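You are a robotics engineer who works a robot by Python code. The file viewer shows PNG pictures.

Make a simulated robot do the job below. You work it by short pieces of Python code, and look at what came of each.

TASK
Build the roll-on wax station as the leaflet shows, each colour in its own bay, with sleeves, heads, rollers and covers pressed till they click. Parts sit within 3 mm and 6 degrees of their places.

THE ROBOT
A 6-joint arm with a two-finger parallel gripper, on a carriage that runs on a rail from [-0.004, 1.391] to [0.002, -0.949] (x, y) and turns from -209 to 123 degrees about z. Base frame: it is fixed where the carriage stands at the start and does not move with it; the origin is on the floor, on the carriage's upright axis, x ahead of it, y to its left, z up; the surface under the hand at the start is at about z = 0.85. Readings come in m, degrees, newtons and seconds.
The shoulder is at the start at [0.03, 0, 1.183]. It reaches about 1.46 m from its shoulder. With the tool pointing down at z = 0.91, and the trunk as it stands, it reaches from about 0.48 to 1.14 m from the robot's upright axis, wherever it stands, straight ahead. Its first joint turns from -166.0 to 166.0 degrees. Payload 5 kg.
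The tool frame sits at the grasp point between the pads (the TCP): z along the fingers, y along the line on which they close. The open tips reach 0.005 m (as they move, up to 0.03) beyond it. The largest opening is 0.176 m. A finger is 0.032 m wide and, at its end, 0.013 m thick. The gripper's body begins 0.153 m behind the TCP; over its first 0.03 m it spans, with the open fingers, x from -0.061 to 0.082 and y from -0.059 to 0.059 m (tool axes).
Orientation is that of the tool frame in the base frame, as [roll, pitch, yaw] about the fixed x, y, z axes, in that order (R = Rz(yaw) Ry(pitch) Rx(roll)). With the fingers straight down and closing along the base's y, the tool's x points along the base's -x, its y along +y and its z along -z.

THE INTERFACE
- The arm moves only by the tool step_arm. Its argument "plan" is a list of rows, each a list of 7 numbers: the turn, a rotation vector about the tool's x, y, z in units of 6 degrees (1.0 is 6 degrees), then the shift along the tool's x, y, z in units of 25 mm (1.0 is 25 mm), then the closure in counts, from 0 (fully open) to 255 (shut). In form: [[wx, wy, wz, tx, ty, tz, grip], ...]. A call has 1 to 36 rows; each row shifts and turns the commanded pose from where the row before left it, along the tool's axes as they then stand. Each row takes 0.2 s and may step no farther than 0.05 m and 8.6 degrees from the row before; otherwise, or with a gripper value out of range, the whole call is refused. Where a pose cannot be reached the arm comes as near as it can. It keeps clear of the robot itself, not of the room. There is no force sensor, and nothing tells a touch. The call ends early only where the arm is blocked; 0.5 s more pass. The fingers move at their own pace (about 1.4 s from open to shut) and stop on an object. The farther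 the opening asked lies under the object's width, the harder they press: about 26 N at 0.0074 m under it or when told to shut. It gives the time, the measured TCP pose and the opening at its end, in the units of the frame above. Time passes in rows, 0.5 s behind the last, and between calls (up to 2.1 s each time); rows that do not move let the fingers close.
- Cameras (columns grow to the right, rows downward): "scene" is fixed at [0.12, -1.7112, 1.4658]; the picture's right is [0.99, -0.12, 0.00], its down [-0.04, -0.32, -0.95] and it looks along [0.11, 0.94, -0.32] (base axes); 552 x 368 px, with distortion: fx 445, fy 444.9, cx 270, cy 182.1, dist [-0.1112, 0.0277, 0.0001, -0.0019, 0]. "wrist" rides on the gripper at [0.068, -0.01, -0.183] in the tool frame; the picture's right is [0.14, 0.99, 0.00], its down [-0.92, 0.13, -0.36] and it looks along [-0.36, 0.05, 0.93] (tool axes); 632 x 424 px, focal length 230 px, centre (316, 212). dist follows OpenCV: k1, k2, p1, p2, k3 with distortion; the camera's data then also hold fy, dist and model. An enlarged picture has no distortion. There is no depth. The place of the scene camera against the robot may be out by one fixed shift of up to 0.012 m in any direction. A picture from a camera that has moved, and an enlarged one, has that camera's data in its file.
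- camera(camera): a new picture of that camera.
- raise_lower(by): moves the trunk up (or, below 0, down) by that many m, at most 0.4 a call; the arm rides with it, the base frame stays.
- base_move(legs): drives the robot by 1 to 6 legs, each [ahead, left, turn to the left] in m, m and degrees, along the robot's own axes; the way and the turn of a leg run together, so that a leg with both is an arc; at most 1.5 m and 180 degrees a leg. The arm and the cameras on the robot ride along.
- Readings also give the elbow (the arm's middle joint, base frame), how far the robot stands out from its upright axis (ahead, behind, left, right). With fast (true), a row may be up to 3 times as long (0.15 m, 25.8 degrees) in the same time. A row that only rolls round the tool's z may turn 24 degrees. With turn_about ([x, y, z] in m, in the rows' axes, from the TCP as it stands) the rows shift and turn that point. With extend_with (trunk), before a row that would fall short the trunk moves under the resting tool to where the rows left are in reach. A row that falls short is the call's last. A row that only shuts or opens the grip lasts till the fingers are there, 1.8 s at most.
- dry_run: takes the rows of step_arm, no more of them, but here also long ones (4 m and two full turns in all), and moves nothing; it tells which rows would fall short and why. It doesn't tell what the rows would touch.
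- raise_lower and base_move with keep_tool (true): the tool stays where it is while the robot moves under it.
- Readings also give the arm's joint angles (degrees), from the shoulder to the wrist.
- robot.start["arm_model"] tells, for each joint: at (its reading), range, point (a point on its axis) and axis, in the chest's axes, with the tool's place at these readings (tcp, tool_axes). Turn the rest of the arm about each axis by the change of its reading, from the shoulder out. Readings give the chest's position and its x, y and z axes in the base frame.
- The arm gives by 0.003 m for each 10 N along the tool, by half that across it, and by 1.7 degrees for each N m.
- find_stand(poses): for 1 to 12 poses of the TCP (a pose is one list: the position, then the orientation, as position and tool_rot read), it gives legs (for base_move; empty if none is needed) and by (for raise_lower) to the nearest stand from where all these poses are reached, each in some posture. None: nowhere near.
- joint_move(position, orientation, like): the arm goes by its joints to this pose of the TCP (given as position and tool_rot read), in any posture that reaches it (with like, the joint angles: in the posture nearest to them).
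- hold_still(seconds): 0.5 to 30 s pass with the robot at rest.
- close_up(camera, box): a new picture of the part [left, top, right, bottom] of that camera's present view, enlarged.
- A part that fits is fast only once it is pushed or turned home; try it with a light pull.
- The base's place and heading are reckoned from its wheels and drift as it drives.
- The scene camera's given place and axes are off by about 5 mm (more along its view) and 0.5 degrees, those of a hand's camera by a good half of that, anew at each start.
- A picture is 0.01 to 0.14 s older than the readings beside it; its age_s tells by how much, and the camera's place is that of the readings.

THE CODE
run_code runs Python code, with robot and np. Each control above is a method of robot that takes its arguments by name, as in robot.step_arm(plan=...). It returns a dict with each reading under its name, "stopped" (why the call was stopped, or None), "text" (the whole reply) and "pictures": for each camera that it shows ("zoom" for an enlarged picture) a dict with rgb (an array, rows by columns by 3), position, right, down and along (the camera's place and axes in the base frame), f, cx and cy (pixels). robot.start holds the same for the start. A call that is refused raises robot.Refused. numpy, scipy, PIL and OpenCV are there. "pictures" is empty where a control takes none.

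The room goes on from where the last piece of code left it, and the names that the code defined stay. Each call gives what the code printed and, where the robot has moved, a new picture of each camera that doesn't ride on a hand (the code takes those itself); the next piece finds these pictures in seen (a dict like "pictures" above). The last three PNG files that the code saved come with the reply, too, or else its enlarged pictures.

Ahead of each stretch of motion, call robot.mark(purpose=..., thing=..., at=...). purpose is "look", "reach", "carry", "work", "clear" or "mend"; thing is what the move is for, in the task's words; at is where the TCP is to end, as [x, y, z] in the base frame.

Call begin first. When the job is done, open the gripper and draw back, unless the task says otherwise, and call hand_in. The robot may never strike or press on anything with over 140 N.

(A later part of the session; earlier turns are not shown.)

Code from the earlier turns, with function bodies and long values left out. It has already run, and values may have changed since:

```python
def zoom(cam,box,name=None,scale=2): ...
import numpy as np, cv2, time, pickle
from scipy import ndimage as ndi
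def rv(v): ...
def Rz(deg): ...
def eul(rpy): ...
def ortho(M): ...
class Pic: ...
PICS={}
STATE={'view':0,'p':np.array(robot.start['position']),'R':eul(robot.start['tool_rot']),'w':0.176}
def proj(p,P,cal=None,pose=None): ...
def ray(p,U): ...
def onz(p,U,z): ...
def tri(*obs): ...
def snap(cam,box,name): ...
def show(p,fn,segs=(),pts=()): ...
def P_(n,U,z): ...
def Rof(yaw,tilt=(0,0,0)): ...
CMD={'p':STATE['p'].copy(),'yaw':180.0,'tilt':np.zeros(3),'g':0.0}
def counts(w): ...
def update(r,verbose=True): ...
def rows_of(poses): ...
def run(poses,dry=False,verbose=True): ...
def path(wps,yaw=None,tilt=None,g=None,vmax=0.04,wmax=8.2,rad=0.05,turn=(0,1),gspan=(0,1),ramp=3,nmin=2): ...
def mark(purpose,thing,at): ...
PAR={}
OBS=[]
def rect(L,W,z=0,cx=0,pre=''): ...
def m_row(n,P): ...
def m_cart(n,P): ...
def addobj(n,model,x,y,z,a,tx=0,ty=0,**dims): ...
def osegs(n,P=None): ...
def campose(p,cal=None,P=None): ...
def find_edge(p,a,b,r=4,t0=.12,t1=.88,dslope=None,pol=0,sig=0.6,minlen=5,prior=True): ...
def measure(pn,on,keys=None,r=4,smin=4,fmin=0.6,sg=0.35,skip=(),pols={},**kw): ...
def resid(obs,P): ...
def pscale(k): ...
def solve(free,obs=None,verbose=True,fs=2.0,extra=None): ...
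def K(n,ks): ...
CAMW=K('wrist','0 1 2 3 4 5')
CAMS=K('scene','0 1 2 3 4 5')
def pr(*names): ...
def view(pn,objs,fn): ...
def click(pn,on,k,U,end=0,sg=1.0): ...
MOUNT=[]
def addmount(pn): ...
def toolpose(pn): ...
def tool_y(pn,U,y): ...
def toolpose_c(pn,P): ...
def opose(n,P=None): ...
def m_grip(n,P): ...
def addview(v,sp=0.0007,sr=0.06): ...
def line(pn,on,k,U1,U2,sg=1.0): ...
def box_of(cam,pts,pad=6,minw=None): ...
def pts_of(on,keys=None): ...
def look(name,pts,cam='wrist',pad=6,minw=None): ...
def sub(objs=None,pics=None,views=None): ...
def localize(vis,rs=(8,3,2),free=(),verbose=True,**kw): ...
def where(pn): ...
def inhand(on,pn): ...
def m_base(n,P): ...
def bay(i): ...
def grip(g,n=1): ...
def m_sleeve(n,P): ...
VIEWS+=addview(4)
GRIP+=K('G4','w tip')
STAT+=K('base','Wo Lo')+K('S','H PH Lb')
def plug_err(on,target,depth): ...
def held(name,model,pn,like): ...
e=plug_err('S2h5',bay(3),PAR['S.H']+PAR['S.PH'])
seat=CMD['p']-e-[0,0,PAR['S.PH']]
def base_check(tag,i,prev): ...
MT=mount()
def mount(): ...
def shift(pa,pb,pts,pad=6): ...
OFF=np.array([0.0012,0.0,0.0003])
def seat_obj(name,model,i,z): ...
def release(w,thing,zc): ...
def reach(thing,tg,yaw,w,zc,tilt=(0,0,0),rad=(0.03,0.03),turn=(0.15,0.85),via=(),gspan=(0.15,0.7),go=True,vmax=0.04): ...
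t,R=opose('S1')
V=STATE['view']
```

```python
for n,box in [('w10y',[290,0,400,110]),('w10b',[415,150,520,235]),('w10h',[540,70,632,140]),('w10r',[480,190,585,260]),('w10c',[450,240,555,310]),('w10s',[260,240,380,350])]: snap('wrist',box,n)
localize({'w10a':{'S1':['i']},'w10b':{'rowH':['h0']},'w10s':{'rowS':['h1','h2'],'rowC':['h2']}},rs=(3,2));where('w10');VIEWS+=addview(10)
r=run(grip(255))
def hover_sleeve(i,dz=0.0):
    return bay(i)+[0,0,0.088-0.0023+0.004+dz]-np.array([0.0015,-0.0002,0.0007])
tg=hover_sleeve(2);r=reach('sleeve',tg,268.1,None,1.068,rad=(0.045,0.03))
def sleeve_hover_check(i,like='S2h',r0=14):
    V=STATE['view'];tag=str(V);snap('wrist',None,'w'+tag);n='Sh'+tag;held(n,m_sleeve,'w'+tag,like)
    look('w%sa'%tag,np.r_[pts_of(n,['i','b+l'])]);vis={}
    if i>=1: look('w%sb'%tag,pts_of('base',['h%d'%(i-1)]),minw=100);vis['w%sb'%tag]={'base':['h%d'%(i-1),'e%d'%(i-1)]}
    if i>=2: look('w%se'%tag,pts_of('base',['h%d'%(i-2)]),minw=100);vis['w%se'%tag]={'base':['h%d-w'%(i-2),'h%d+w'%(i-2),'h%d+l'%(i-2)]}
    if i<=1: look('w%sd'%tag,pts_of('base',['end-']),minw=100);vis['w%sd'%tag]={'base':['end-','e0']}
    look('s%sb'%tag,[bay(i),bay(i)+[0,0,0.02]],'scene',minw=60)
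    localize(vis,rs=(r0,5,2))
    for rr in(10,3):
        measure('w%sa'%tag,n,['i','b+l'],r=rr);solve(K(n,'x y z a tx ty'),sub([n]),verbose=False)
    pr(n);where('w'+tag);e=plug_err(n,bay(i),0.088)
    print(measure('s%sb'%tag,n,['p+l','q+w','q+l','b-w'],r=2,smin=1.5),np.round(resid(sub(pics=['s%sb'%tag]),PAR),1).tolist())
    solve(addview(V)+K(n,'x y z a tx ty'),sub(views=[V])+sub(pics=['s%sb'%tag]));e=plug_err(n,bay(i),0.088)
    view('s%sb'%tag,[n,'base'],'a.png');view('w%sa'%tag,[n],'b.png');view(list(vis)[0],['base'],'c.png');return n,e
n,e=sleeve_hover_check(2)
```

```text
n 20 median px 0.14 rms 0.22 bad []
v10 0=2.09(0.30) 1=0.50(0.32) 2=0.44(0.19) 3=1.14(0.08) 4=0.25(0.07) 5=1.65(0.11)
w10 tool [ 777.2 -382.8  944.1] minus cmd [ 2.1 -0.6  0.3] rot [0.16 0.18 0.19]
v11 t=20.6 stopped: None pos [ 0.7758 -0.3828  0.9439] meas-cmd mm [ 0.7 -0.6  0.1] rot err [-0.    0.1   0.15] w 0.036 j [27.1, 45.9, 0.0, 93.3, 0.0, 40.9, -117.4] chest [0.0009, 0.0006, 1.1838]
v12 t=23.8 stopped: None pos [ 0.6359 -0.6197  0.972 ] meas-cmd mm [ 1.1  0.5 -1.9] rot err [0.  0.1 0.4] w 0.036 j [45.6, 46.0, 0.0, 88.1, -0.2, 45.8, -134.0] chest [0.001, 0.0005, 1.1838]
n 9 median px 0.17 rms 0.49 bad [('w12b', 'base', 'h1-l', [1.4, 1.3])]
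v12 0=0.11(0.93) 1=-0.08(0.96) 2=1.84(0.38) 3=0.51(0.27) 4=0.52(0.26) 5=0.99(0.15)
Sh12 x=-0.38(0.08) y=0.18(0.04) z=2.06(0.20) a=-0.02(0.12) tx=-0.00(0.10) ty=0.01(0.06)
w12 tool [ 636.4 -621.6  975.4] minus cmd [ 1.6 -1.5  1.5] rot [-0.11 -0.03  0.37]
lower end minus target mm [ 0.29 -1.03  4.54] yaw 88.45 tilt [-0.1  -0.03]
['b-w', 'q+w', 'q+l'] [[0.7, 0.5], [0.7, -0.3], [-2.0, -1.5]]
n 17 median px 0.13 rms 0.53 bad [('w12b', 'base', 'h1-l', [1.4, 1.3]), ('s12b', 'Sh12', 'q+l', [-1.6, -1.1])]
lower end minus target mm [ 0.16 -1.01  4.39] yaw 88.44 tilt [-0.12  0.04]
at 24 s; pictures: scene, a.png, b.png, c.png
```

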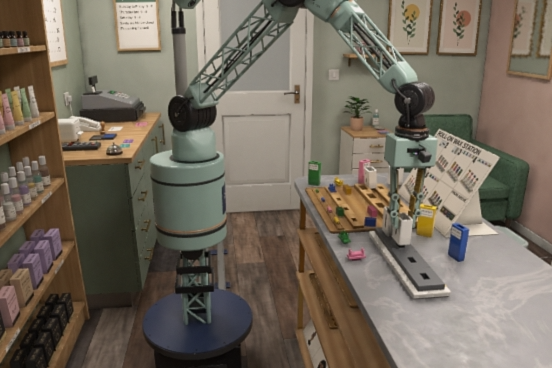

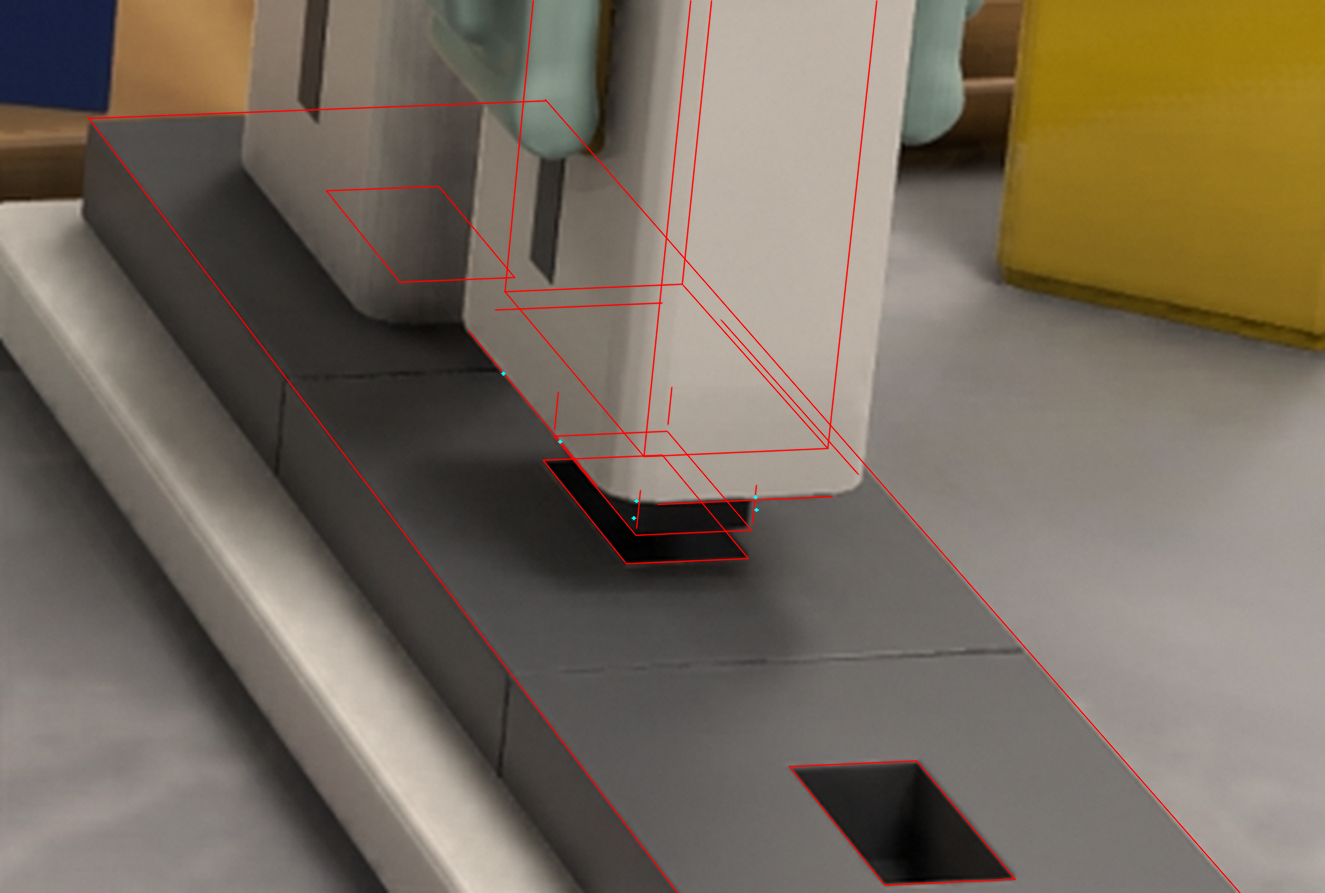

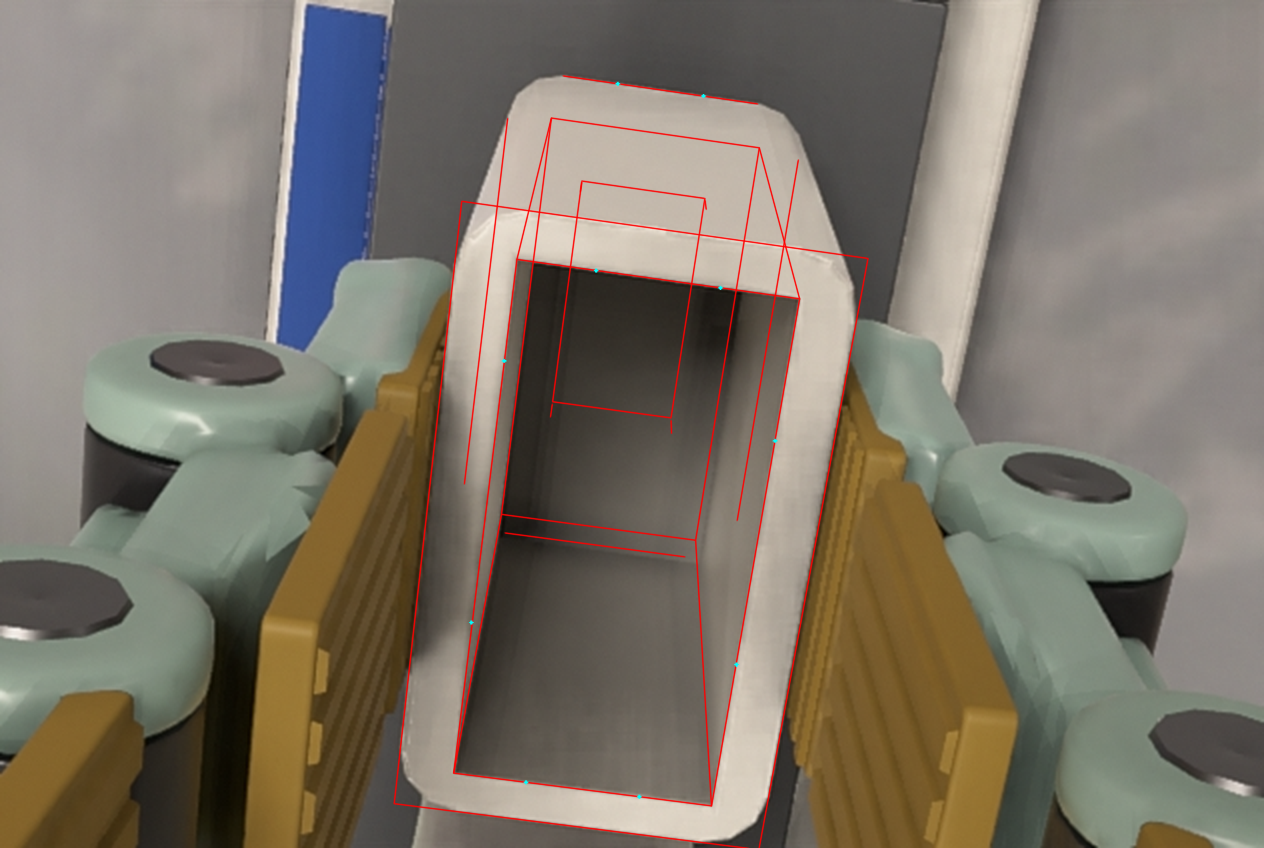

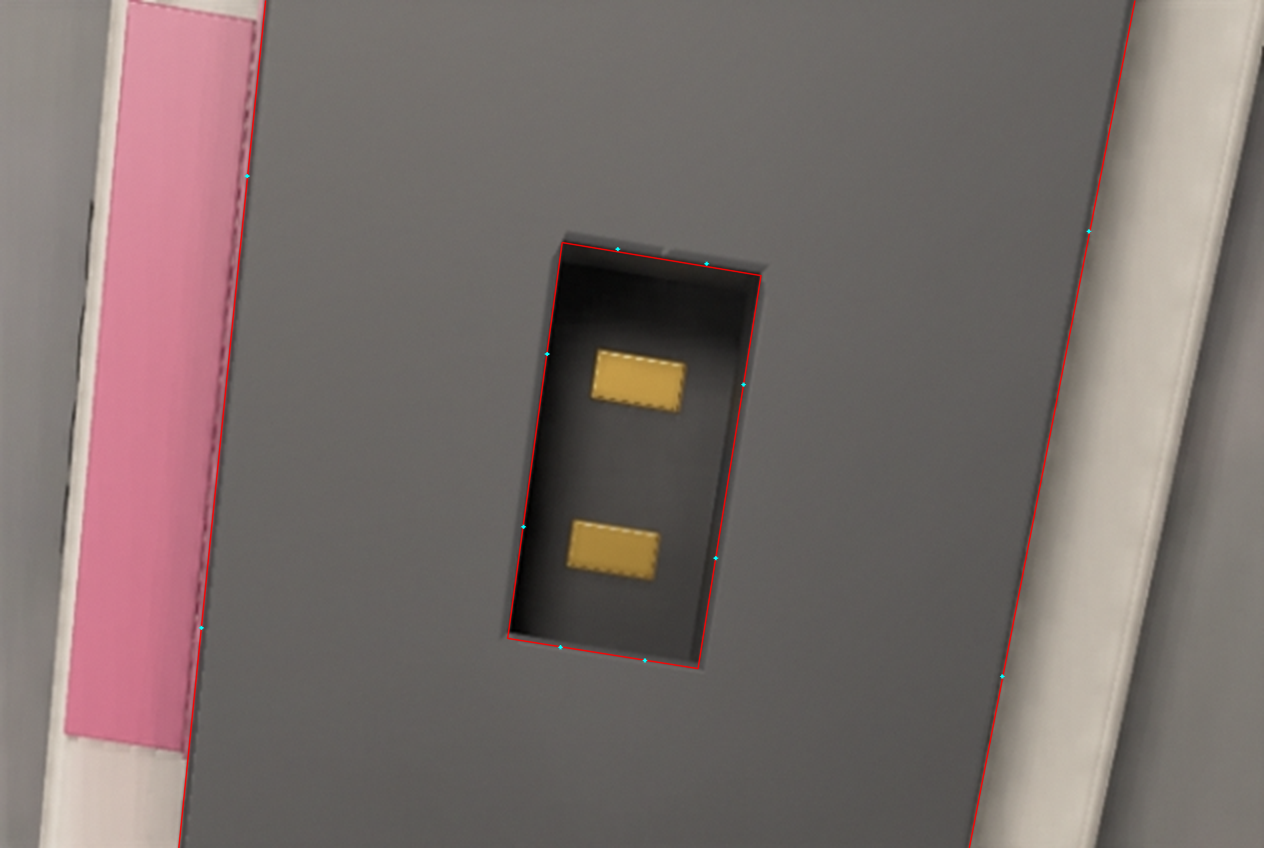

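```python
def insert(thing,e,depth,dyaw=0.0,first=0.006,press=0.005,lead=0.002):
    """e: lower end minus mouth; depth: way from the mouth to the seat"""
    mouth=CMD['p']-e;seat=mouth-[0,0,depth];mark('work',thing,seat)
    a=mouth+[0,0,min(lead,e[2]*0.6)];y=CMD['yaw']+dyaw
    pl=[(a,y,CMD['tilt'].copy(),CMD['g'])];z1=mouth[2]-min(first,depth)
    k=max(2,int(np.ceil((a[2]-z1)/0.003)))
    pl+=[(np.r_[a[:2],z],y,CMD['tilt'].copy(),CMD['g']) for z in np.linspace(a[2],z1,k+1)[1:]]
    z0=STATE['p'][2]-CMD['p'][2];run(pl)
    if STATE['p'][2]-CMD['p'][2]>0.0033: print('HELD UP');return seat,False
    if press is not None: run(path([seat-[0,0,press]],vmax=0.005 if depth<0.03 else 0.015,ramp=2))
    return seat,True
def pull(seat,pts,up=0.004,minw=60):
    V=STATE['view'];pa=look('sp%da'%V,pts,'scene',minw=minw);z=STATE['p'][2]
    run(path([seat+[0,0,up]],vmax=0.005,ramp=2));look('sp%db'%V,pts,'scene',minw=minw)
    s=shift('sp%da'%V,'sp%db'%V,pts);print('under pull: shift mm (right, up)',s,'reading dz',round(1000*(STATE['p'][2]-z),1));show('sp%db'%V,'a.png');return s[0][1]
seat,ok=insert('sleeve',e,0.012,dyaw=-0.25)
seat_obj('SB2',m_sleeve,2,PAR['base.z']+0.076)
if ok: pull(seat,pts_of('SB2',['b-l','i-l']));view('sp%db'%(STATE['view']-1),['SB2'],'a.png')
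```

```text
v13 t=25.0 stopped: None pos [ 0.6355 -0.6198  0.9632] meas-cmd mm [ 0.9 -0.6 -0.3] rot err [-0.3   0.01  0.15] w 0.036 j [45.5, 46.5, 0.0, 88.6, -0.3, 44.8, -133.3] chest [0.0009, 0.0005, 1.1838]
v14 t=26.0 stopped: None pos [ 0.6357 -0.6199  0.9575] meas-cmd mm [ 1.1 -0.7  5. ] rot err [-0.2  -0.09  0.25] w 0.036 j [45.6, 46.8, 0.0, 88.8, -0.1, 44.2, -133.6] chest [0.0005, 0.0009, 1.1839]
v15 t=26.9 stopped: None pos [ 0.6357 -0.6199  0.9576] meas-cmd mm [ 1.1 -0.7 -3.9] rot err [-0.2  -0.09  0.25] w 0.036 j [45.6, 46.7, 0.0, 88.9, -0.1, 44.1, -133.6] chest [0.0012, 0.0001, 1.1836]
under pull: shift mm (right, up) (array([-0.01,  0.02]), 1.0) reading dz 0.1
at 27 s; pictures: scene, a.png
```

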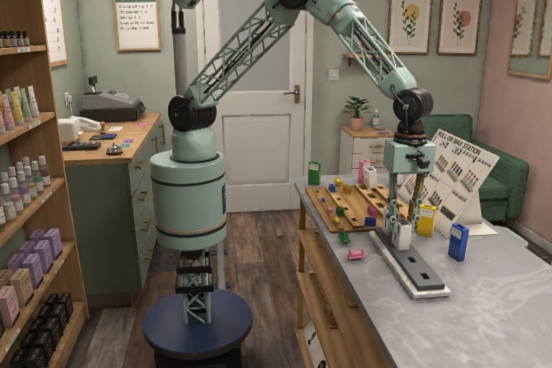

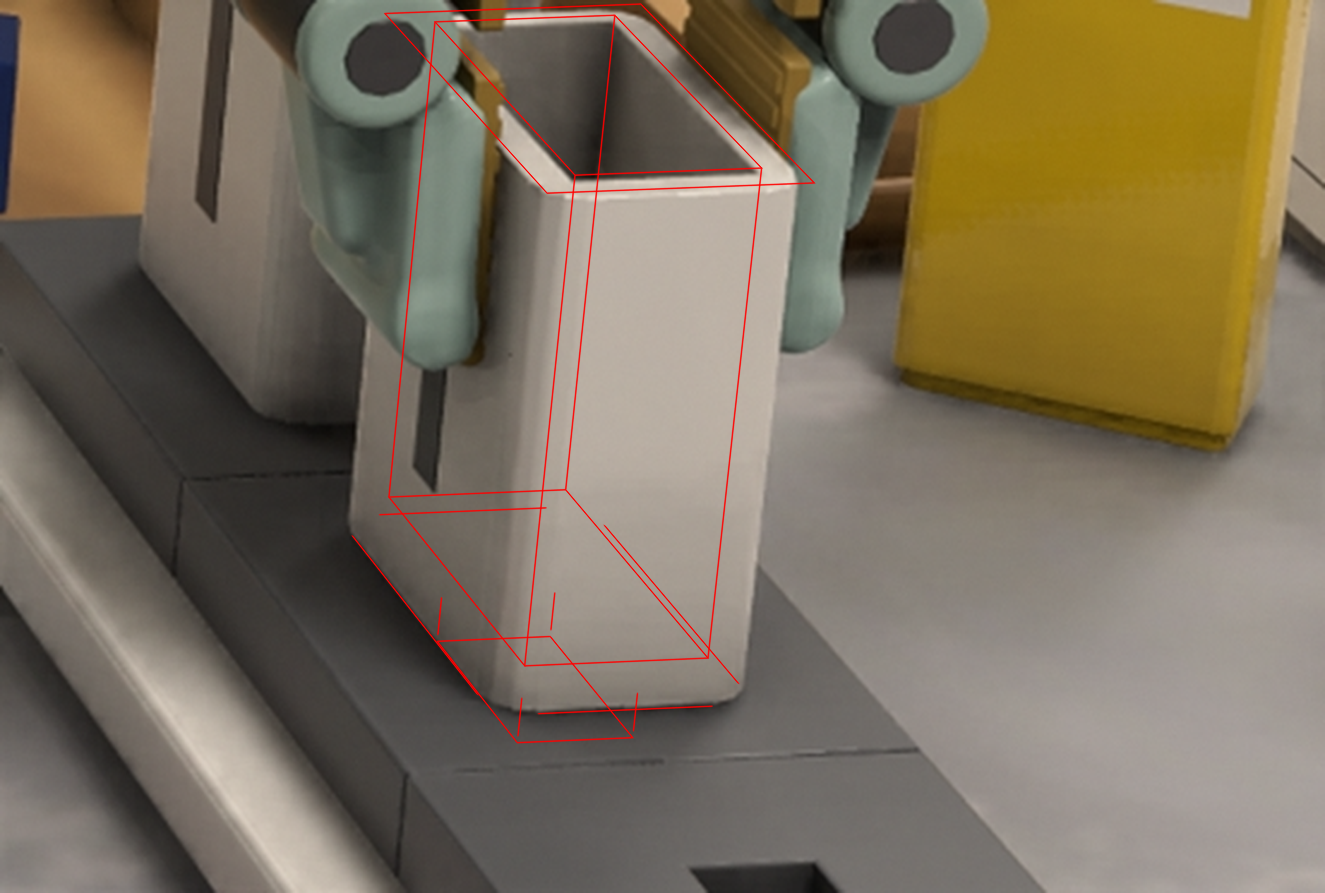

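```python
OBS[:]=[o for o in OBS if not(PICS[o['p']].view==12 or o['o']=='Sh12')]
addobj('S3',m_sleeve,0.738,-0.055,0.944,90,0,-5);addobj('S4',m_sleeve,0.87,-0.01,0.938,-14)
for k,U in zip(['i+w','i-l','i-w','i+l'],[(537,283),(353,260),(340,345),(526,371)]): click('w0d','S3',k,U)
for k,U in zip(['i+w','i-l','i-w','i+l'],[(342,250),(415,321),(536,305),(457,238)]): click('s1c','S3',k,U)
for k,U in zip(['i+w','i-l','i-w','i+l'],[(535,784),(597,662),(524,635),(457,760)]): click('w0d','S4',k,U)
for k,U in zip(['i+w','i-l','i-w','i+l'],[(1074,213),(832,208),(848,238),(1096,244)]): click('s1c','S4',k,U)
solve(K('S3','x y z a tx ty')+K('S4','x y z a'),sub(['S3','S4']),fs=20);pr('S3','S4')
for rr in(3,2):
    print(measure('w0d','S3',['i'],r=rr),measure('s1c','S3',['i','b-l'],r=rr),measure('w0d','S4',['i'],r=rr),measure('s1c','S4',['i','b-w','p-w'],r=rr))
    solve(K('S3','x y z a tx ty')+K('S4','x y z a'),sub(['S3','S4']))
pr('S3','S4')
PAR.update({'C.L':0.027,'C.W':0.013,'C.Lo':0.05,'C.Wo':0.024,'C.H':0.1})
def m_cart(n,P):
    d=rect(P['C.L'],P['C.W'],0,0,'i');d.update(rect(P['C.Lo']-0.0006,P['C.Wo']-0.0006,-0.0003,0,'o'))
    for k,(A,B) in rect(P['C.Lo'],P['C.Wo'],-P['C.H']+0.002,0,'b').items():
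        u=(B-A)/np.linalg.norm(B-A);d[k]=(A+u*0.002,B-u*0.002)
    for k,(A,B) in rect(P['C.Lo']-0.001,P['C.Wo']-0.001,0,0,'v').items(): d[k]=(A-[0,0,0.002],A-[0,0,P['C.H']-0.003])
    return d
def init_rect(n,model,pn,cs,z):
    X=np.array([onz(pn,U,z) for U in cs]);c=X.mean(0);d=(X[0]-X[1]+X[3]-X[2]);e=(X[1]-X[2]+X[0]-X[3])
    if np.linalg.norm(e)>np.linalg.norm(d):d,e=e,d
    addobj(n,model,*c,np.degrees(np.arctan2(d[1],d[0]))%180);print(n,np.round(c,4),'%.1f'%PAR[n+'.a'],np.round(500*np.linalg.norm(d),1),np.round(500*np.linalg.norm(e),1))
init_rect('Cg',m_cart,'w0c',[(1053,287),(963,376),(998,412),(1085,323)],0.95)
init_rect('Cp',m_cart,'w0d',[(756,373),(780,455),(827,441),(801,357)],0.95)
init_rect('Cy',m_cart,'w1f',[(839,394),(797,430),(890,502),(931,466)],0.95)
init_rect('Cb',m_cart,'w0e',[(42,728),(59,760),(139,757),(118,725)],0.95)
view('s1c',['S3','S4','Cp'],'a.png');view('w0d',['S3','S4','Cp'],'b.png');view('s0c',['Cy','Cb'],'c.png')
```

```text
n 16 median px 0.72 rms 0.79 bad []
S3 x=733.88(0.22) y=-56.28(0.28) z=944.59(0.27) a=89.03(0.42) tx=-0.63(0.58) ty=-5.31(1.14)
S4 x=865.32(0.27) y=-11.96(0.32) z=937.97(0.28) a=-14.13(0.54) tx=0.00 ty=0.00
['i+w', 'i-l', 'i-w', 'i+l'] ['i+w', 'i-l', 'i-w', 'i+l', 'b-l'] ['i+w', 'i-l', 'i-w', 'i+l'] ['i+w', 'i-l', 'i-w', 'i+l']
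n 17 median px 0.15 rms 0.54 bad [('s1c', 'S3', 'b-l', [-1.9, -2.2])]
['i+w', 'i-l', 'i-w', 'i+l'] ['i+w', 'i-l', 'i-w', 'i+l'] ['i+w', 'i-l', 'i-w', 'i+l'] ['i+w', 'i-l', 'i-w', 'i+l']
n 16 median px 0.15 rms 0.21 bad []
S3 x=734.15(0.11) y=-56.38(0.10) z=944.57(0.09) a=90.07(0.42) tx=-0.22(0.21) ty=-5.74(0.50)
S4 x=865.54(0.12) y=-12.69(0.12) z=938.14(0.11) a=-13.71(0.46) tx=0.00 ty=0.00
Cg [0.5269 0.0498 0.95  ] 144.6 27.0 11.8
Cp [0.7458 0.0434 0.95  ] 26.4 27.1 13.3
Cy [ 0.7746 -0.4977  0.95  ] 142.8 26.3 13.0
Cb [ 0.7978 -0.6597  0.95  ] 100.4 27.0 11.8
at 27 s; pictures: a.png, b.png, c.png
```

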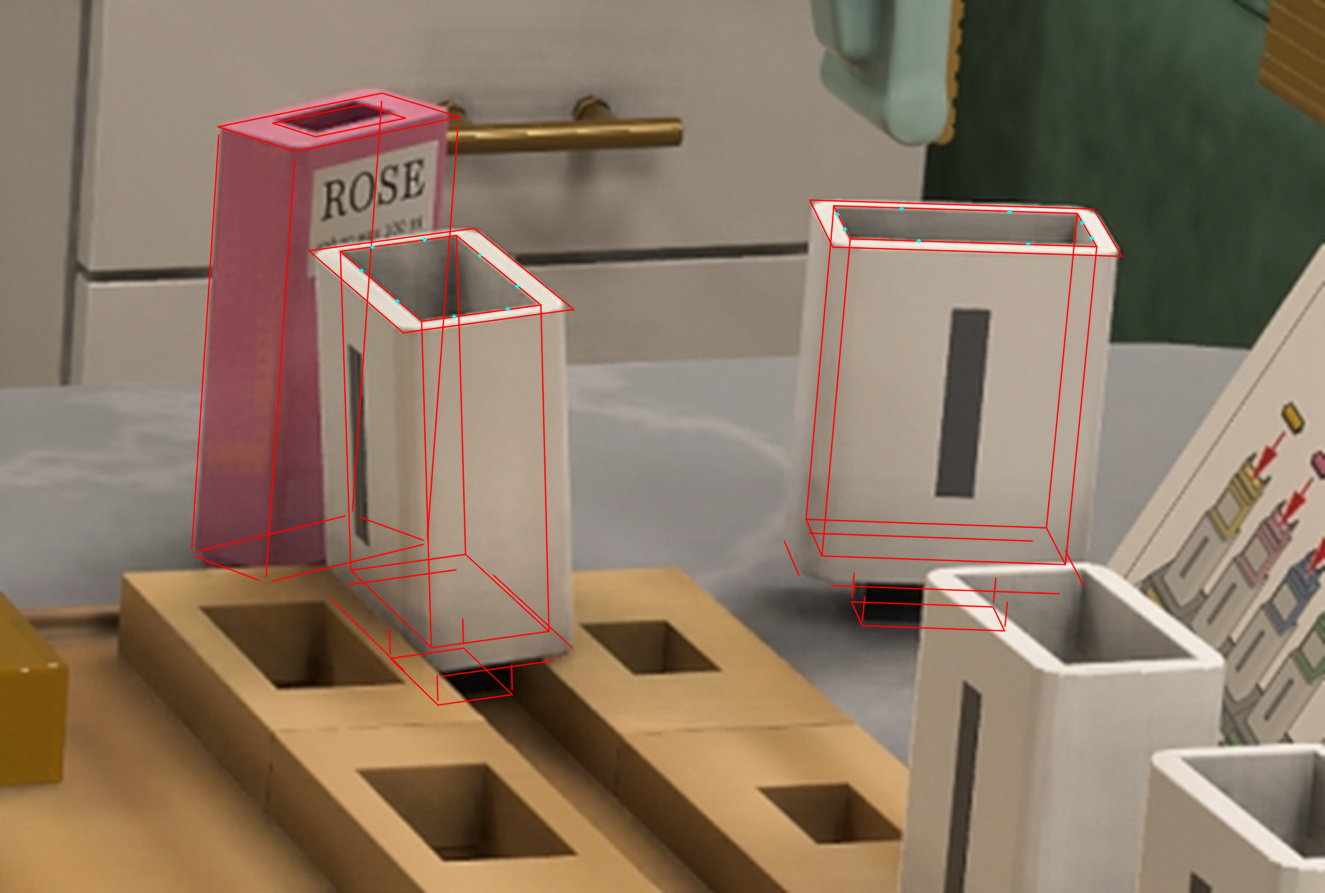

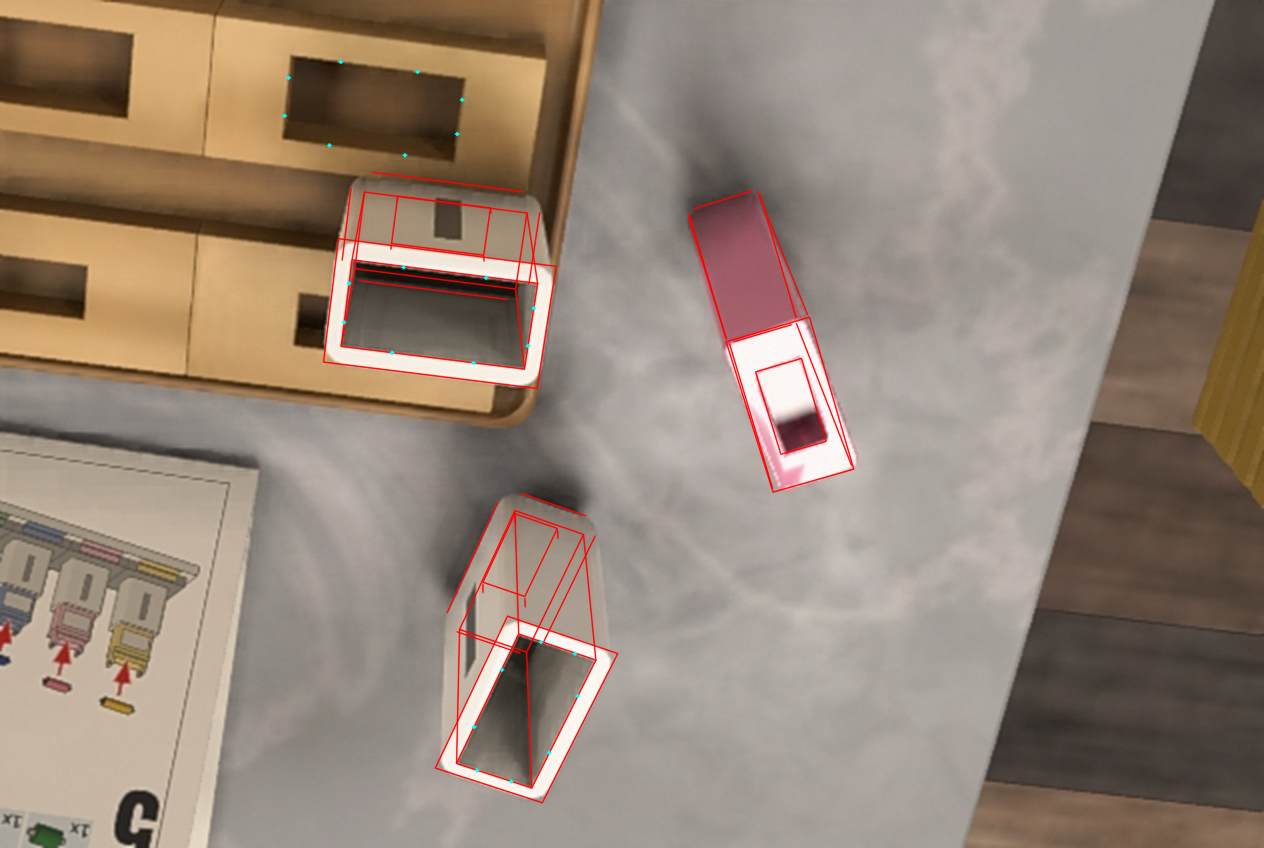

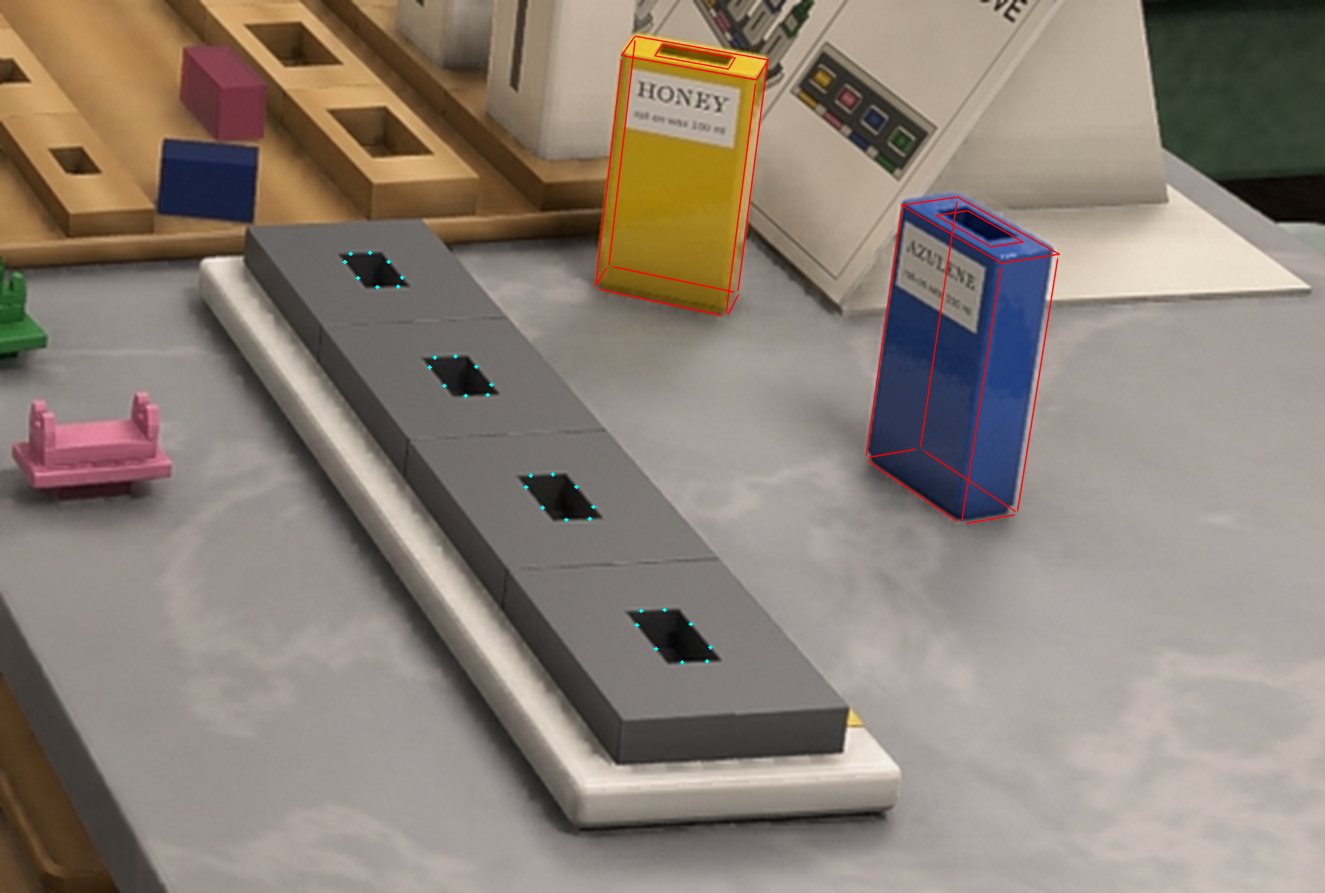

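```python
print(measure('w0d','S3',['b+w'],r=5),measure('s1c','S3',['v-w'],r=3,smin=1.5,t0=0.02,t1=0.2));solve(K('S3','x y z a tx ty'),sub(['S3']),fs=5);pr('S3')
OFF=np.array([0.0014,-0.0003,0.0003])
release(0.056,'sleeve',1.02)
t,R=opose('S3');r=reach('sleeve',t+R@[0,0,-0.002]-OFF,270.0,0.056,1.03,tilt=(0,PAR['S3.ty'],0))
def grasp_check(on,keys,extra={},r0=12,free='x y z a'):
    V=STATE['view'];tag='w%d'%V;snap('wrist',None,tag);look(tag+'a',pts_of(on,keys));vis={}
    for j,(o,ks) in enumerate(extra): look(tag+'x%d'%j,pts_of(o,ks));vis[tag+'x%d'%j]={o:ks}
    if vis: localize(vis,rs=(r0,4,2))
    else: addview(V)
    for rr in(r0,4,2):
        m=measure(tag+'a',on,keys,r=rr,smin=2.5);solve(K(on,free)+([] if vis else addview(V)),sub([on]),verbose=rr==2,fs=max(2,rr))
    print(m);pr(on);where(tag);inhand(on,tag);view(tag,[on],'a.png');view(tag+'a',[on],'b.png')
grasp_check('S3',['i'],[('rowS',['h2']),('rowC',['h2']),('rowH',['h2'])],free='x y z a tx ty')
```

```text
['b+w'] []
n 9 median px 0.16 rms 0.35 bad []
S3 x=734.21(0.10) y=-56.37(0.10) z=944.55(0.09) a=90.00(0.36) tx=-0.22(0.21) ty=-7.13(0.14)
v16 t=27.7 stopped: None pos [ 0.6364 -0.6187  0.962 ] meas-cmd mm [1.8 0.5 0.5] rot err [-0.21 -0.19  0.25] w 0.0564 j [45.6, 46.5, 0.0, 88.9, -0.1, 44.4, -133.6] chest [0.0009, 0.0007, 1.1838]
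v17 t=32.1 stopped: None pos [ 0.7345 -0.0544  0.9425] meas-cmd mm [1.4 1.7 0.2] rot err [ 0.1   0.33 -0.2 ] w 0.0564 j [4.8, 36.6, 0.0, 117.9, 2.0, 18.8, -96.4] chest [0.0009, 0.0005, 1.1838]
n 12 median px 0.17 rms 0.17 bad []
v17 0=0.14(0.93) 1=2.55(0.60) 2=0.99(0.20) 3=0.84(0.17) 4=-0.34(0.24) 5=0.68(0.09)
n 13 median px 0.27 rms 0.42 bad []
['i+w', 'i-l', 'i-w', 'i+l']
S3 x=734.08(0.03) y=-56.54(0.04) z=944.71(0.08) a=90.05(0.13) tx=0.19(0.15) ty=-7.19(0.13)
w17 tool [733.9 -56.3 943.1] minus cmd [ 0.8 -0.2  0.9] rot [ 0.12  0.39 -0.18]
S3 in hand frame mm [0.3 0.4 1.6] yaw -179.77 tilt [0.45 0.09]
at 32 s; pictures: scene, a.png, b.png
```

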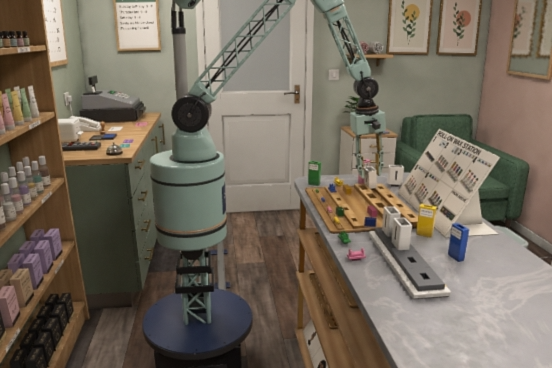

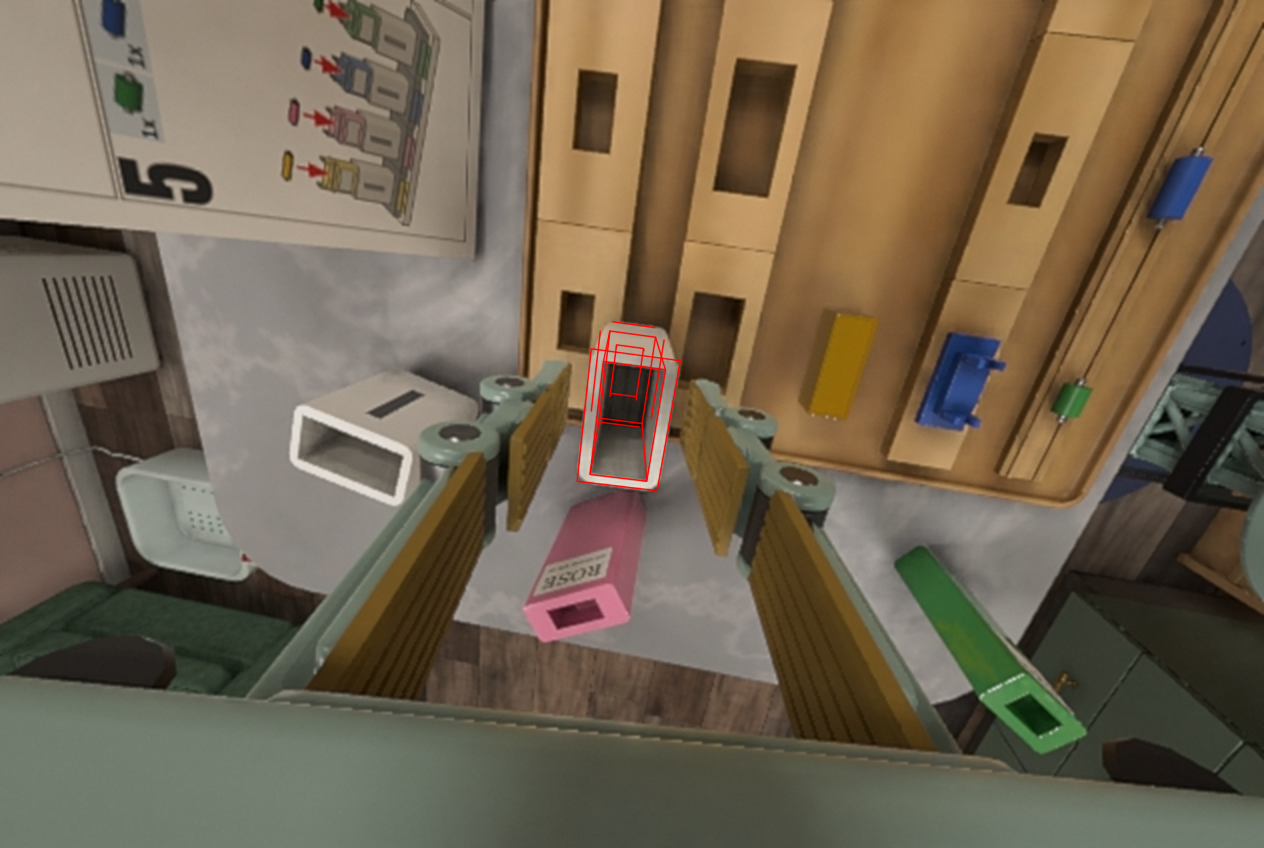

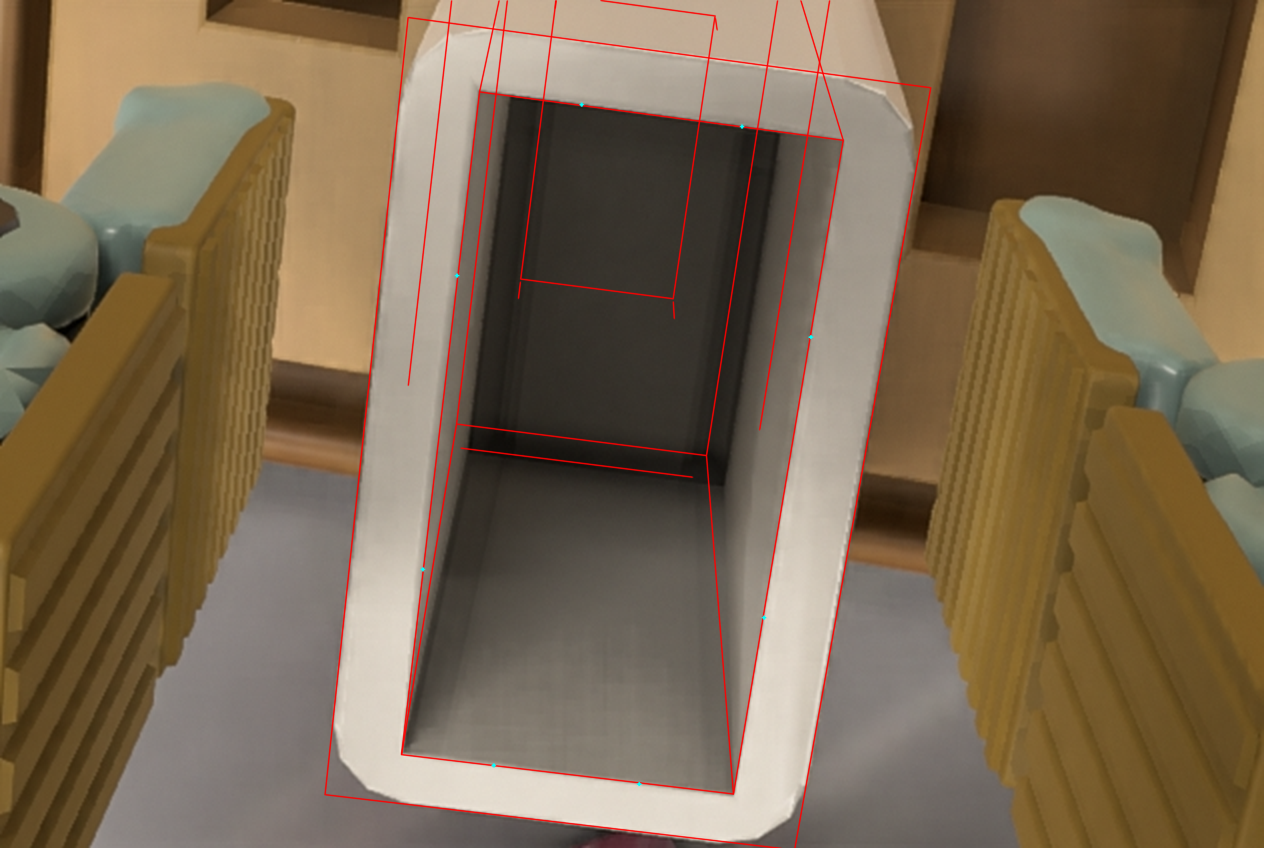

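```python
for n,box in [('w17s',[135,180,240,255]),('w17p',[245,240,345,325]),('w17g',[440,265,555,380]),('w17y',[380,145,485,215]),('w17h',[440,155,545,225]),('w17r',[527,60,632,130])]: snap('wrist',box,n)
VIEWS+=addview(17)
r=run(grip(255))
tg=hover_sleeve(1)+[0,0.0006,0.0003]
ax=-Rof(CMD['yaw'],CMD['tilt'])[:,2]
pl=path([CMD['p']+ax*(1.068-CMD['p'][2])/ax[2],[tg[0],tg[1],1.068],tg],yaw=268.0,tilt=(0,0,0),rad=(0.06,0.03),turn=(0.12,0.7));print(len(pl),run(pl,dry=True))
mark('carry','sleeve',tg);r=run(pl)
n,e=sleeve_hover_check(1)
```

```text
v18 t=32.8 stopped: None pos [ 0.7328 -0.0559  0.9414] meas-cmd mm [-0.3  0.2 -0.9] rot err [ 0.1  -0.17  0.2 ] w 0.0361 j [4.9, 36.5, 0.0, 118.3, 2.4, 18.0, -97.3] chest [0.001, 0.0006, 1.1838]
24 every row is in reach
v19 t=38.1 stopped: None pos [ 0.6339 -0.7077  0.9742] meas-cmd mm [ 1.9 -0.1  0. ] rot err [-0.3  -0.09  0.1 ] w 0.0361 j [49.5, 50.6, 0.0, 77.4, -0.2, 51.7, -137.6] chest [0.0008, 0.0007, 1.1838]
n 9 median px 0.2 rms 0.61 bad [('w19b', 'base', 'h0+l', [-0.4, 2.3])]
v19 0=0.52(0.96) 1=-0.14(0.96) 2=-0.75(0.73) 3=0.56(0.27) 4=0.55(0.26) 5=1.08(0.15)
Sh19 x=-0.19(0.08) y=0.77(0.04) z=2.15(0.22) a=-0.04(0.13) tx=-0.01(0.10) ty=-0.08(0.06)
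w19 tool [ 633.5 -709.   974.6] minus cmd [ 1.5 -1.4  0.4] rot [-0.37 -0.12  0.18]
lower end minus target mm [ 0.92 -1.14  3.9 ] yaw 88.14 tilt [-0.45 -0.1 ]
['b-w'] [[1.2, 1.2]]
n 15 median px 0.23 rms 0.56 bad [('w19b', 'base', 'h0+l', [-0.5, 2.2]), ('w19a', 'Sh19', 'i+w', [0.6, 1.5])]
lower end minus target mm [ 0.8  -1.11  3.52] yaw 88.17 tilt [-0.49 -0.06]
at 38 s; pictures: scene, a.png, b.png, c.png
```

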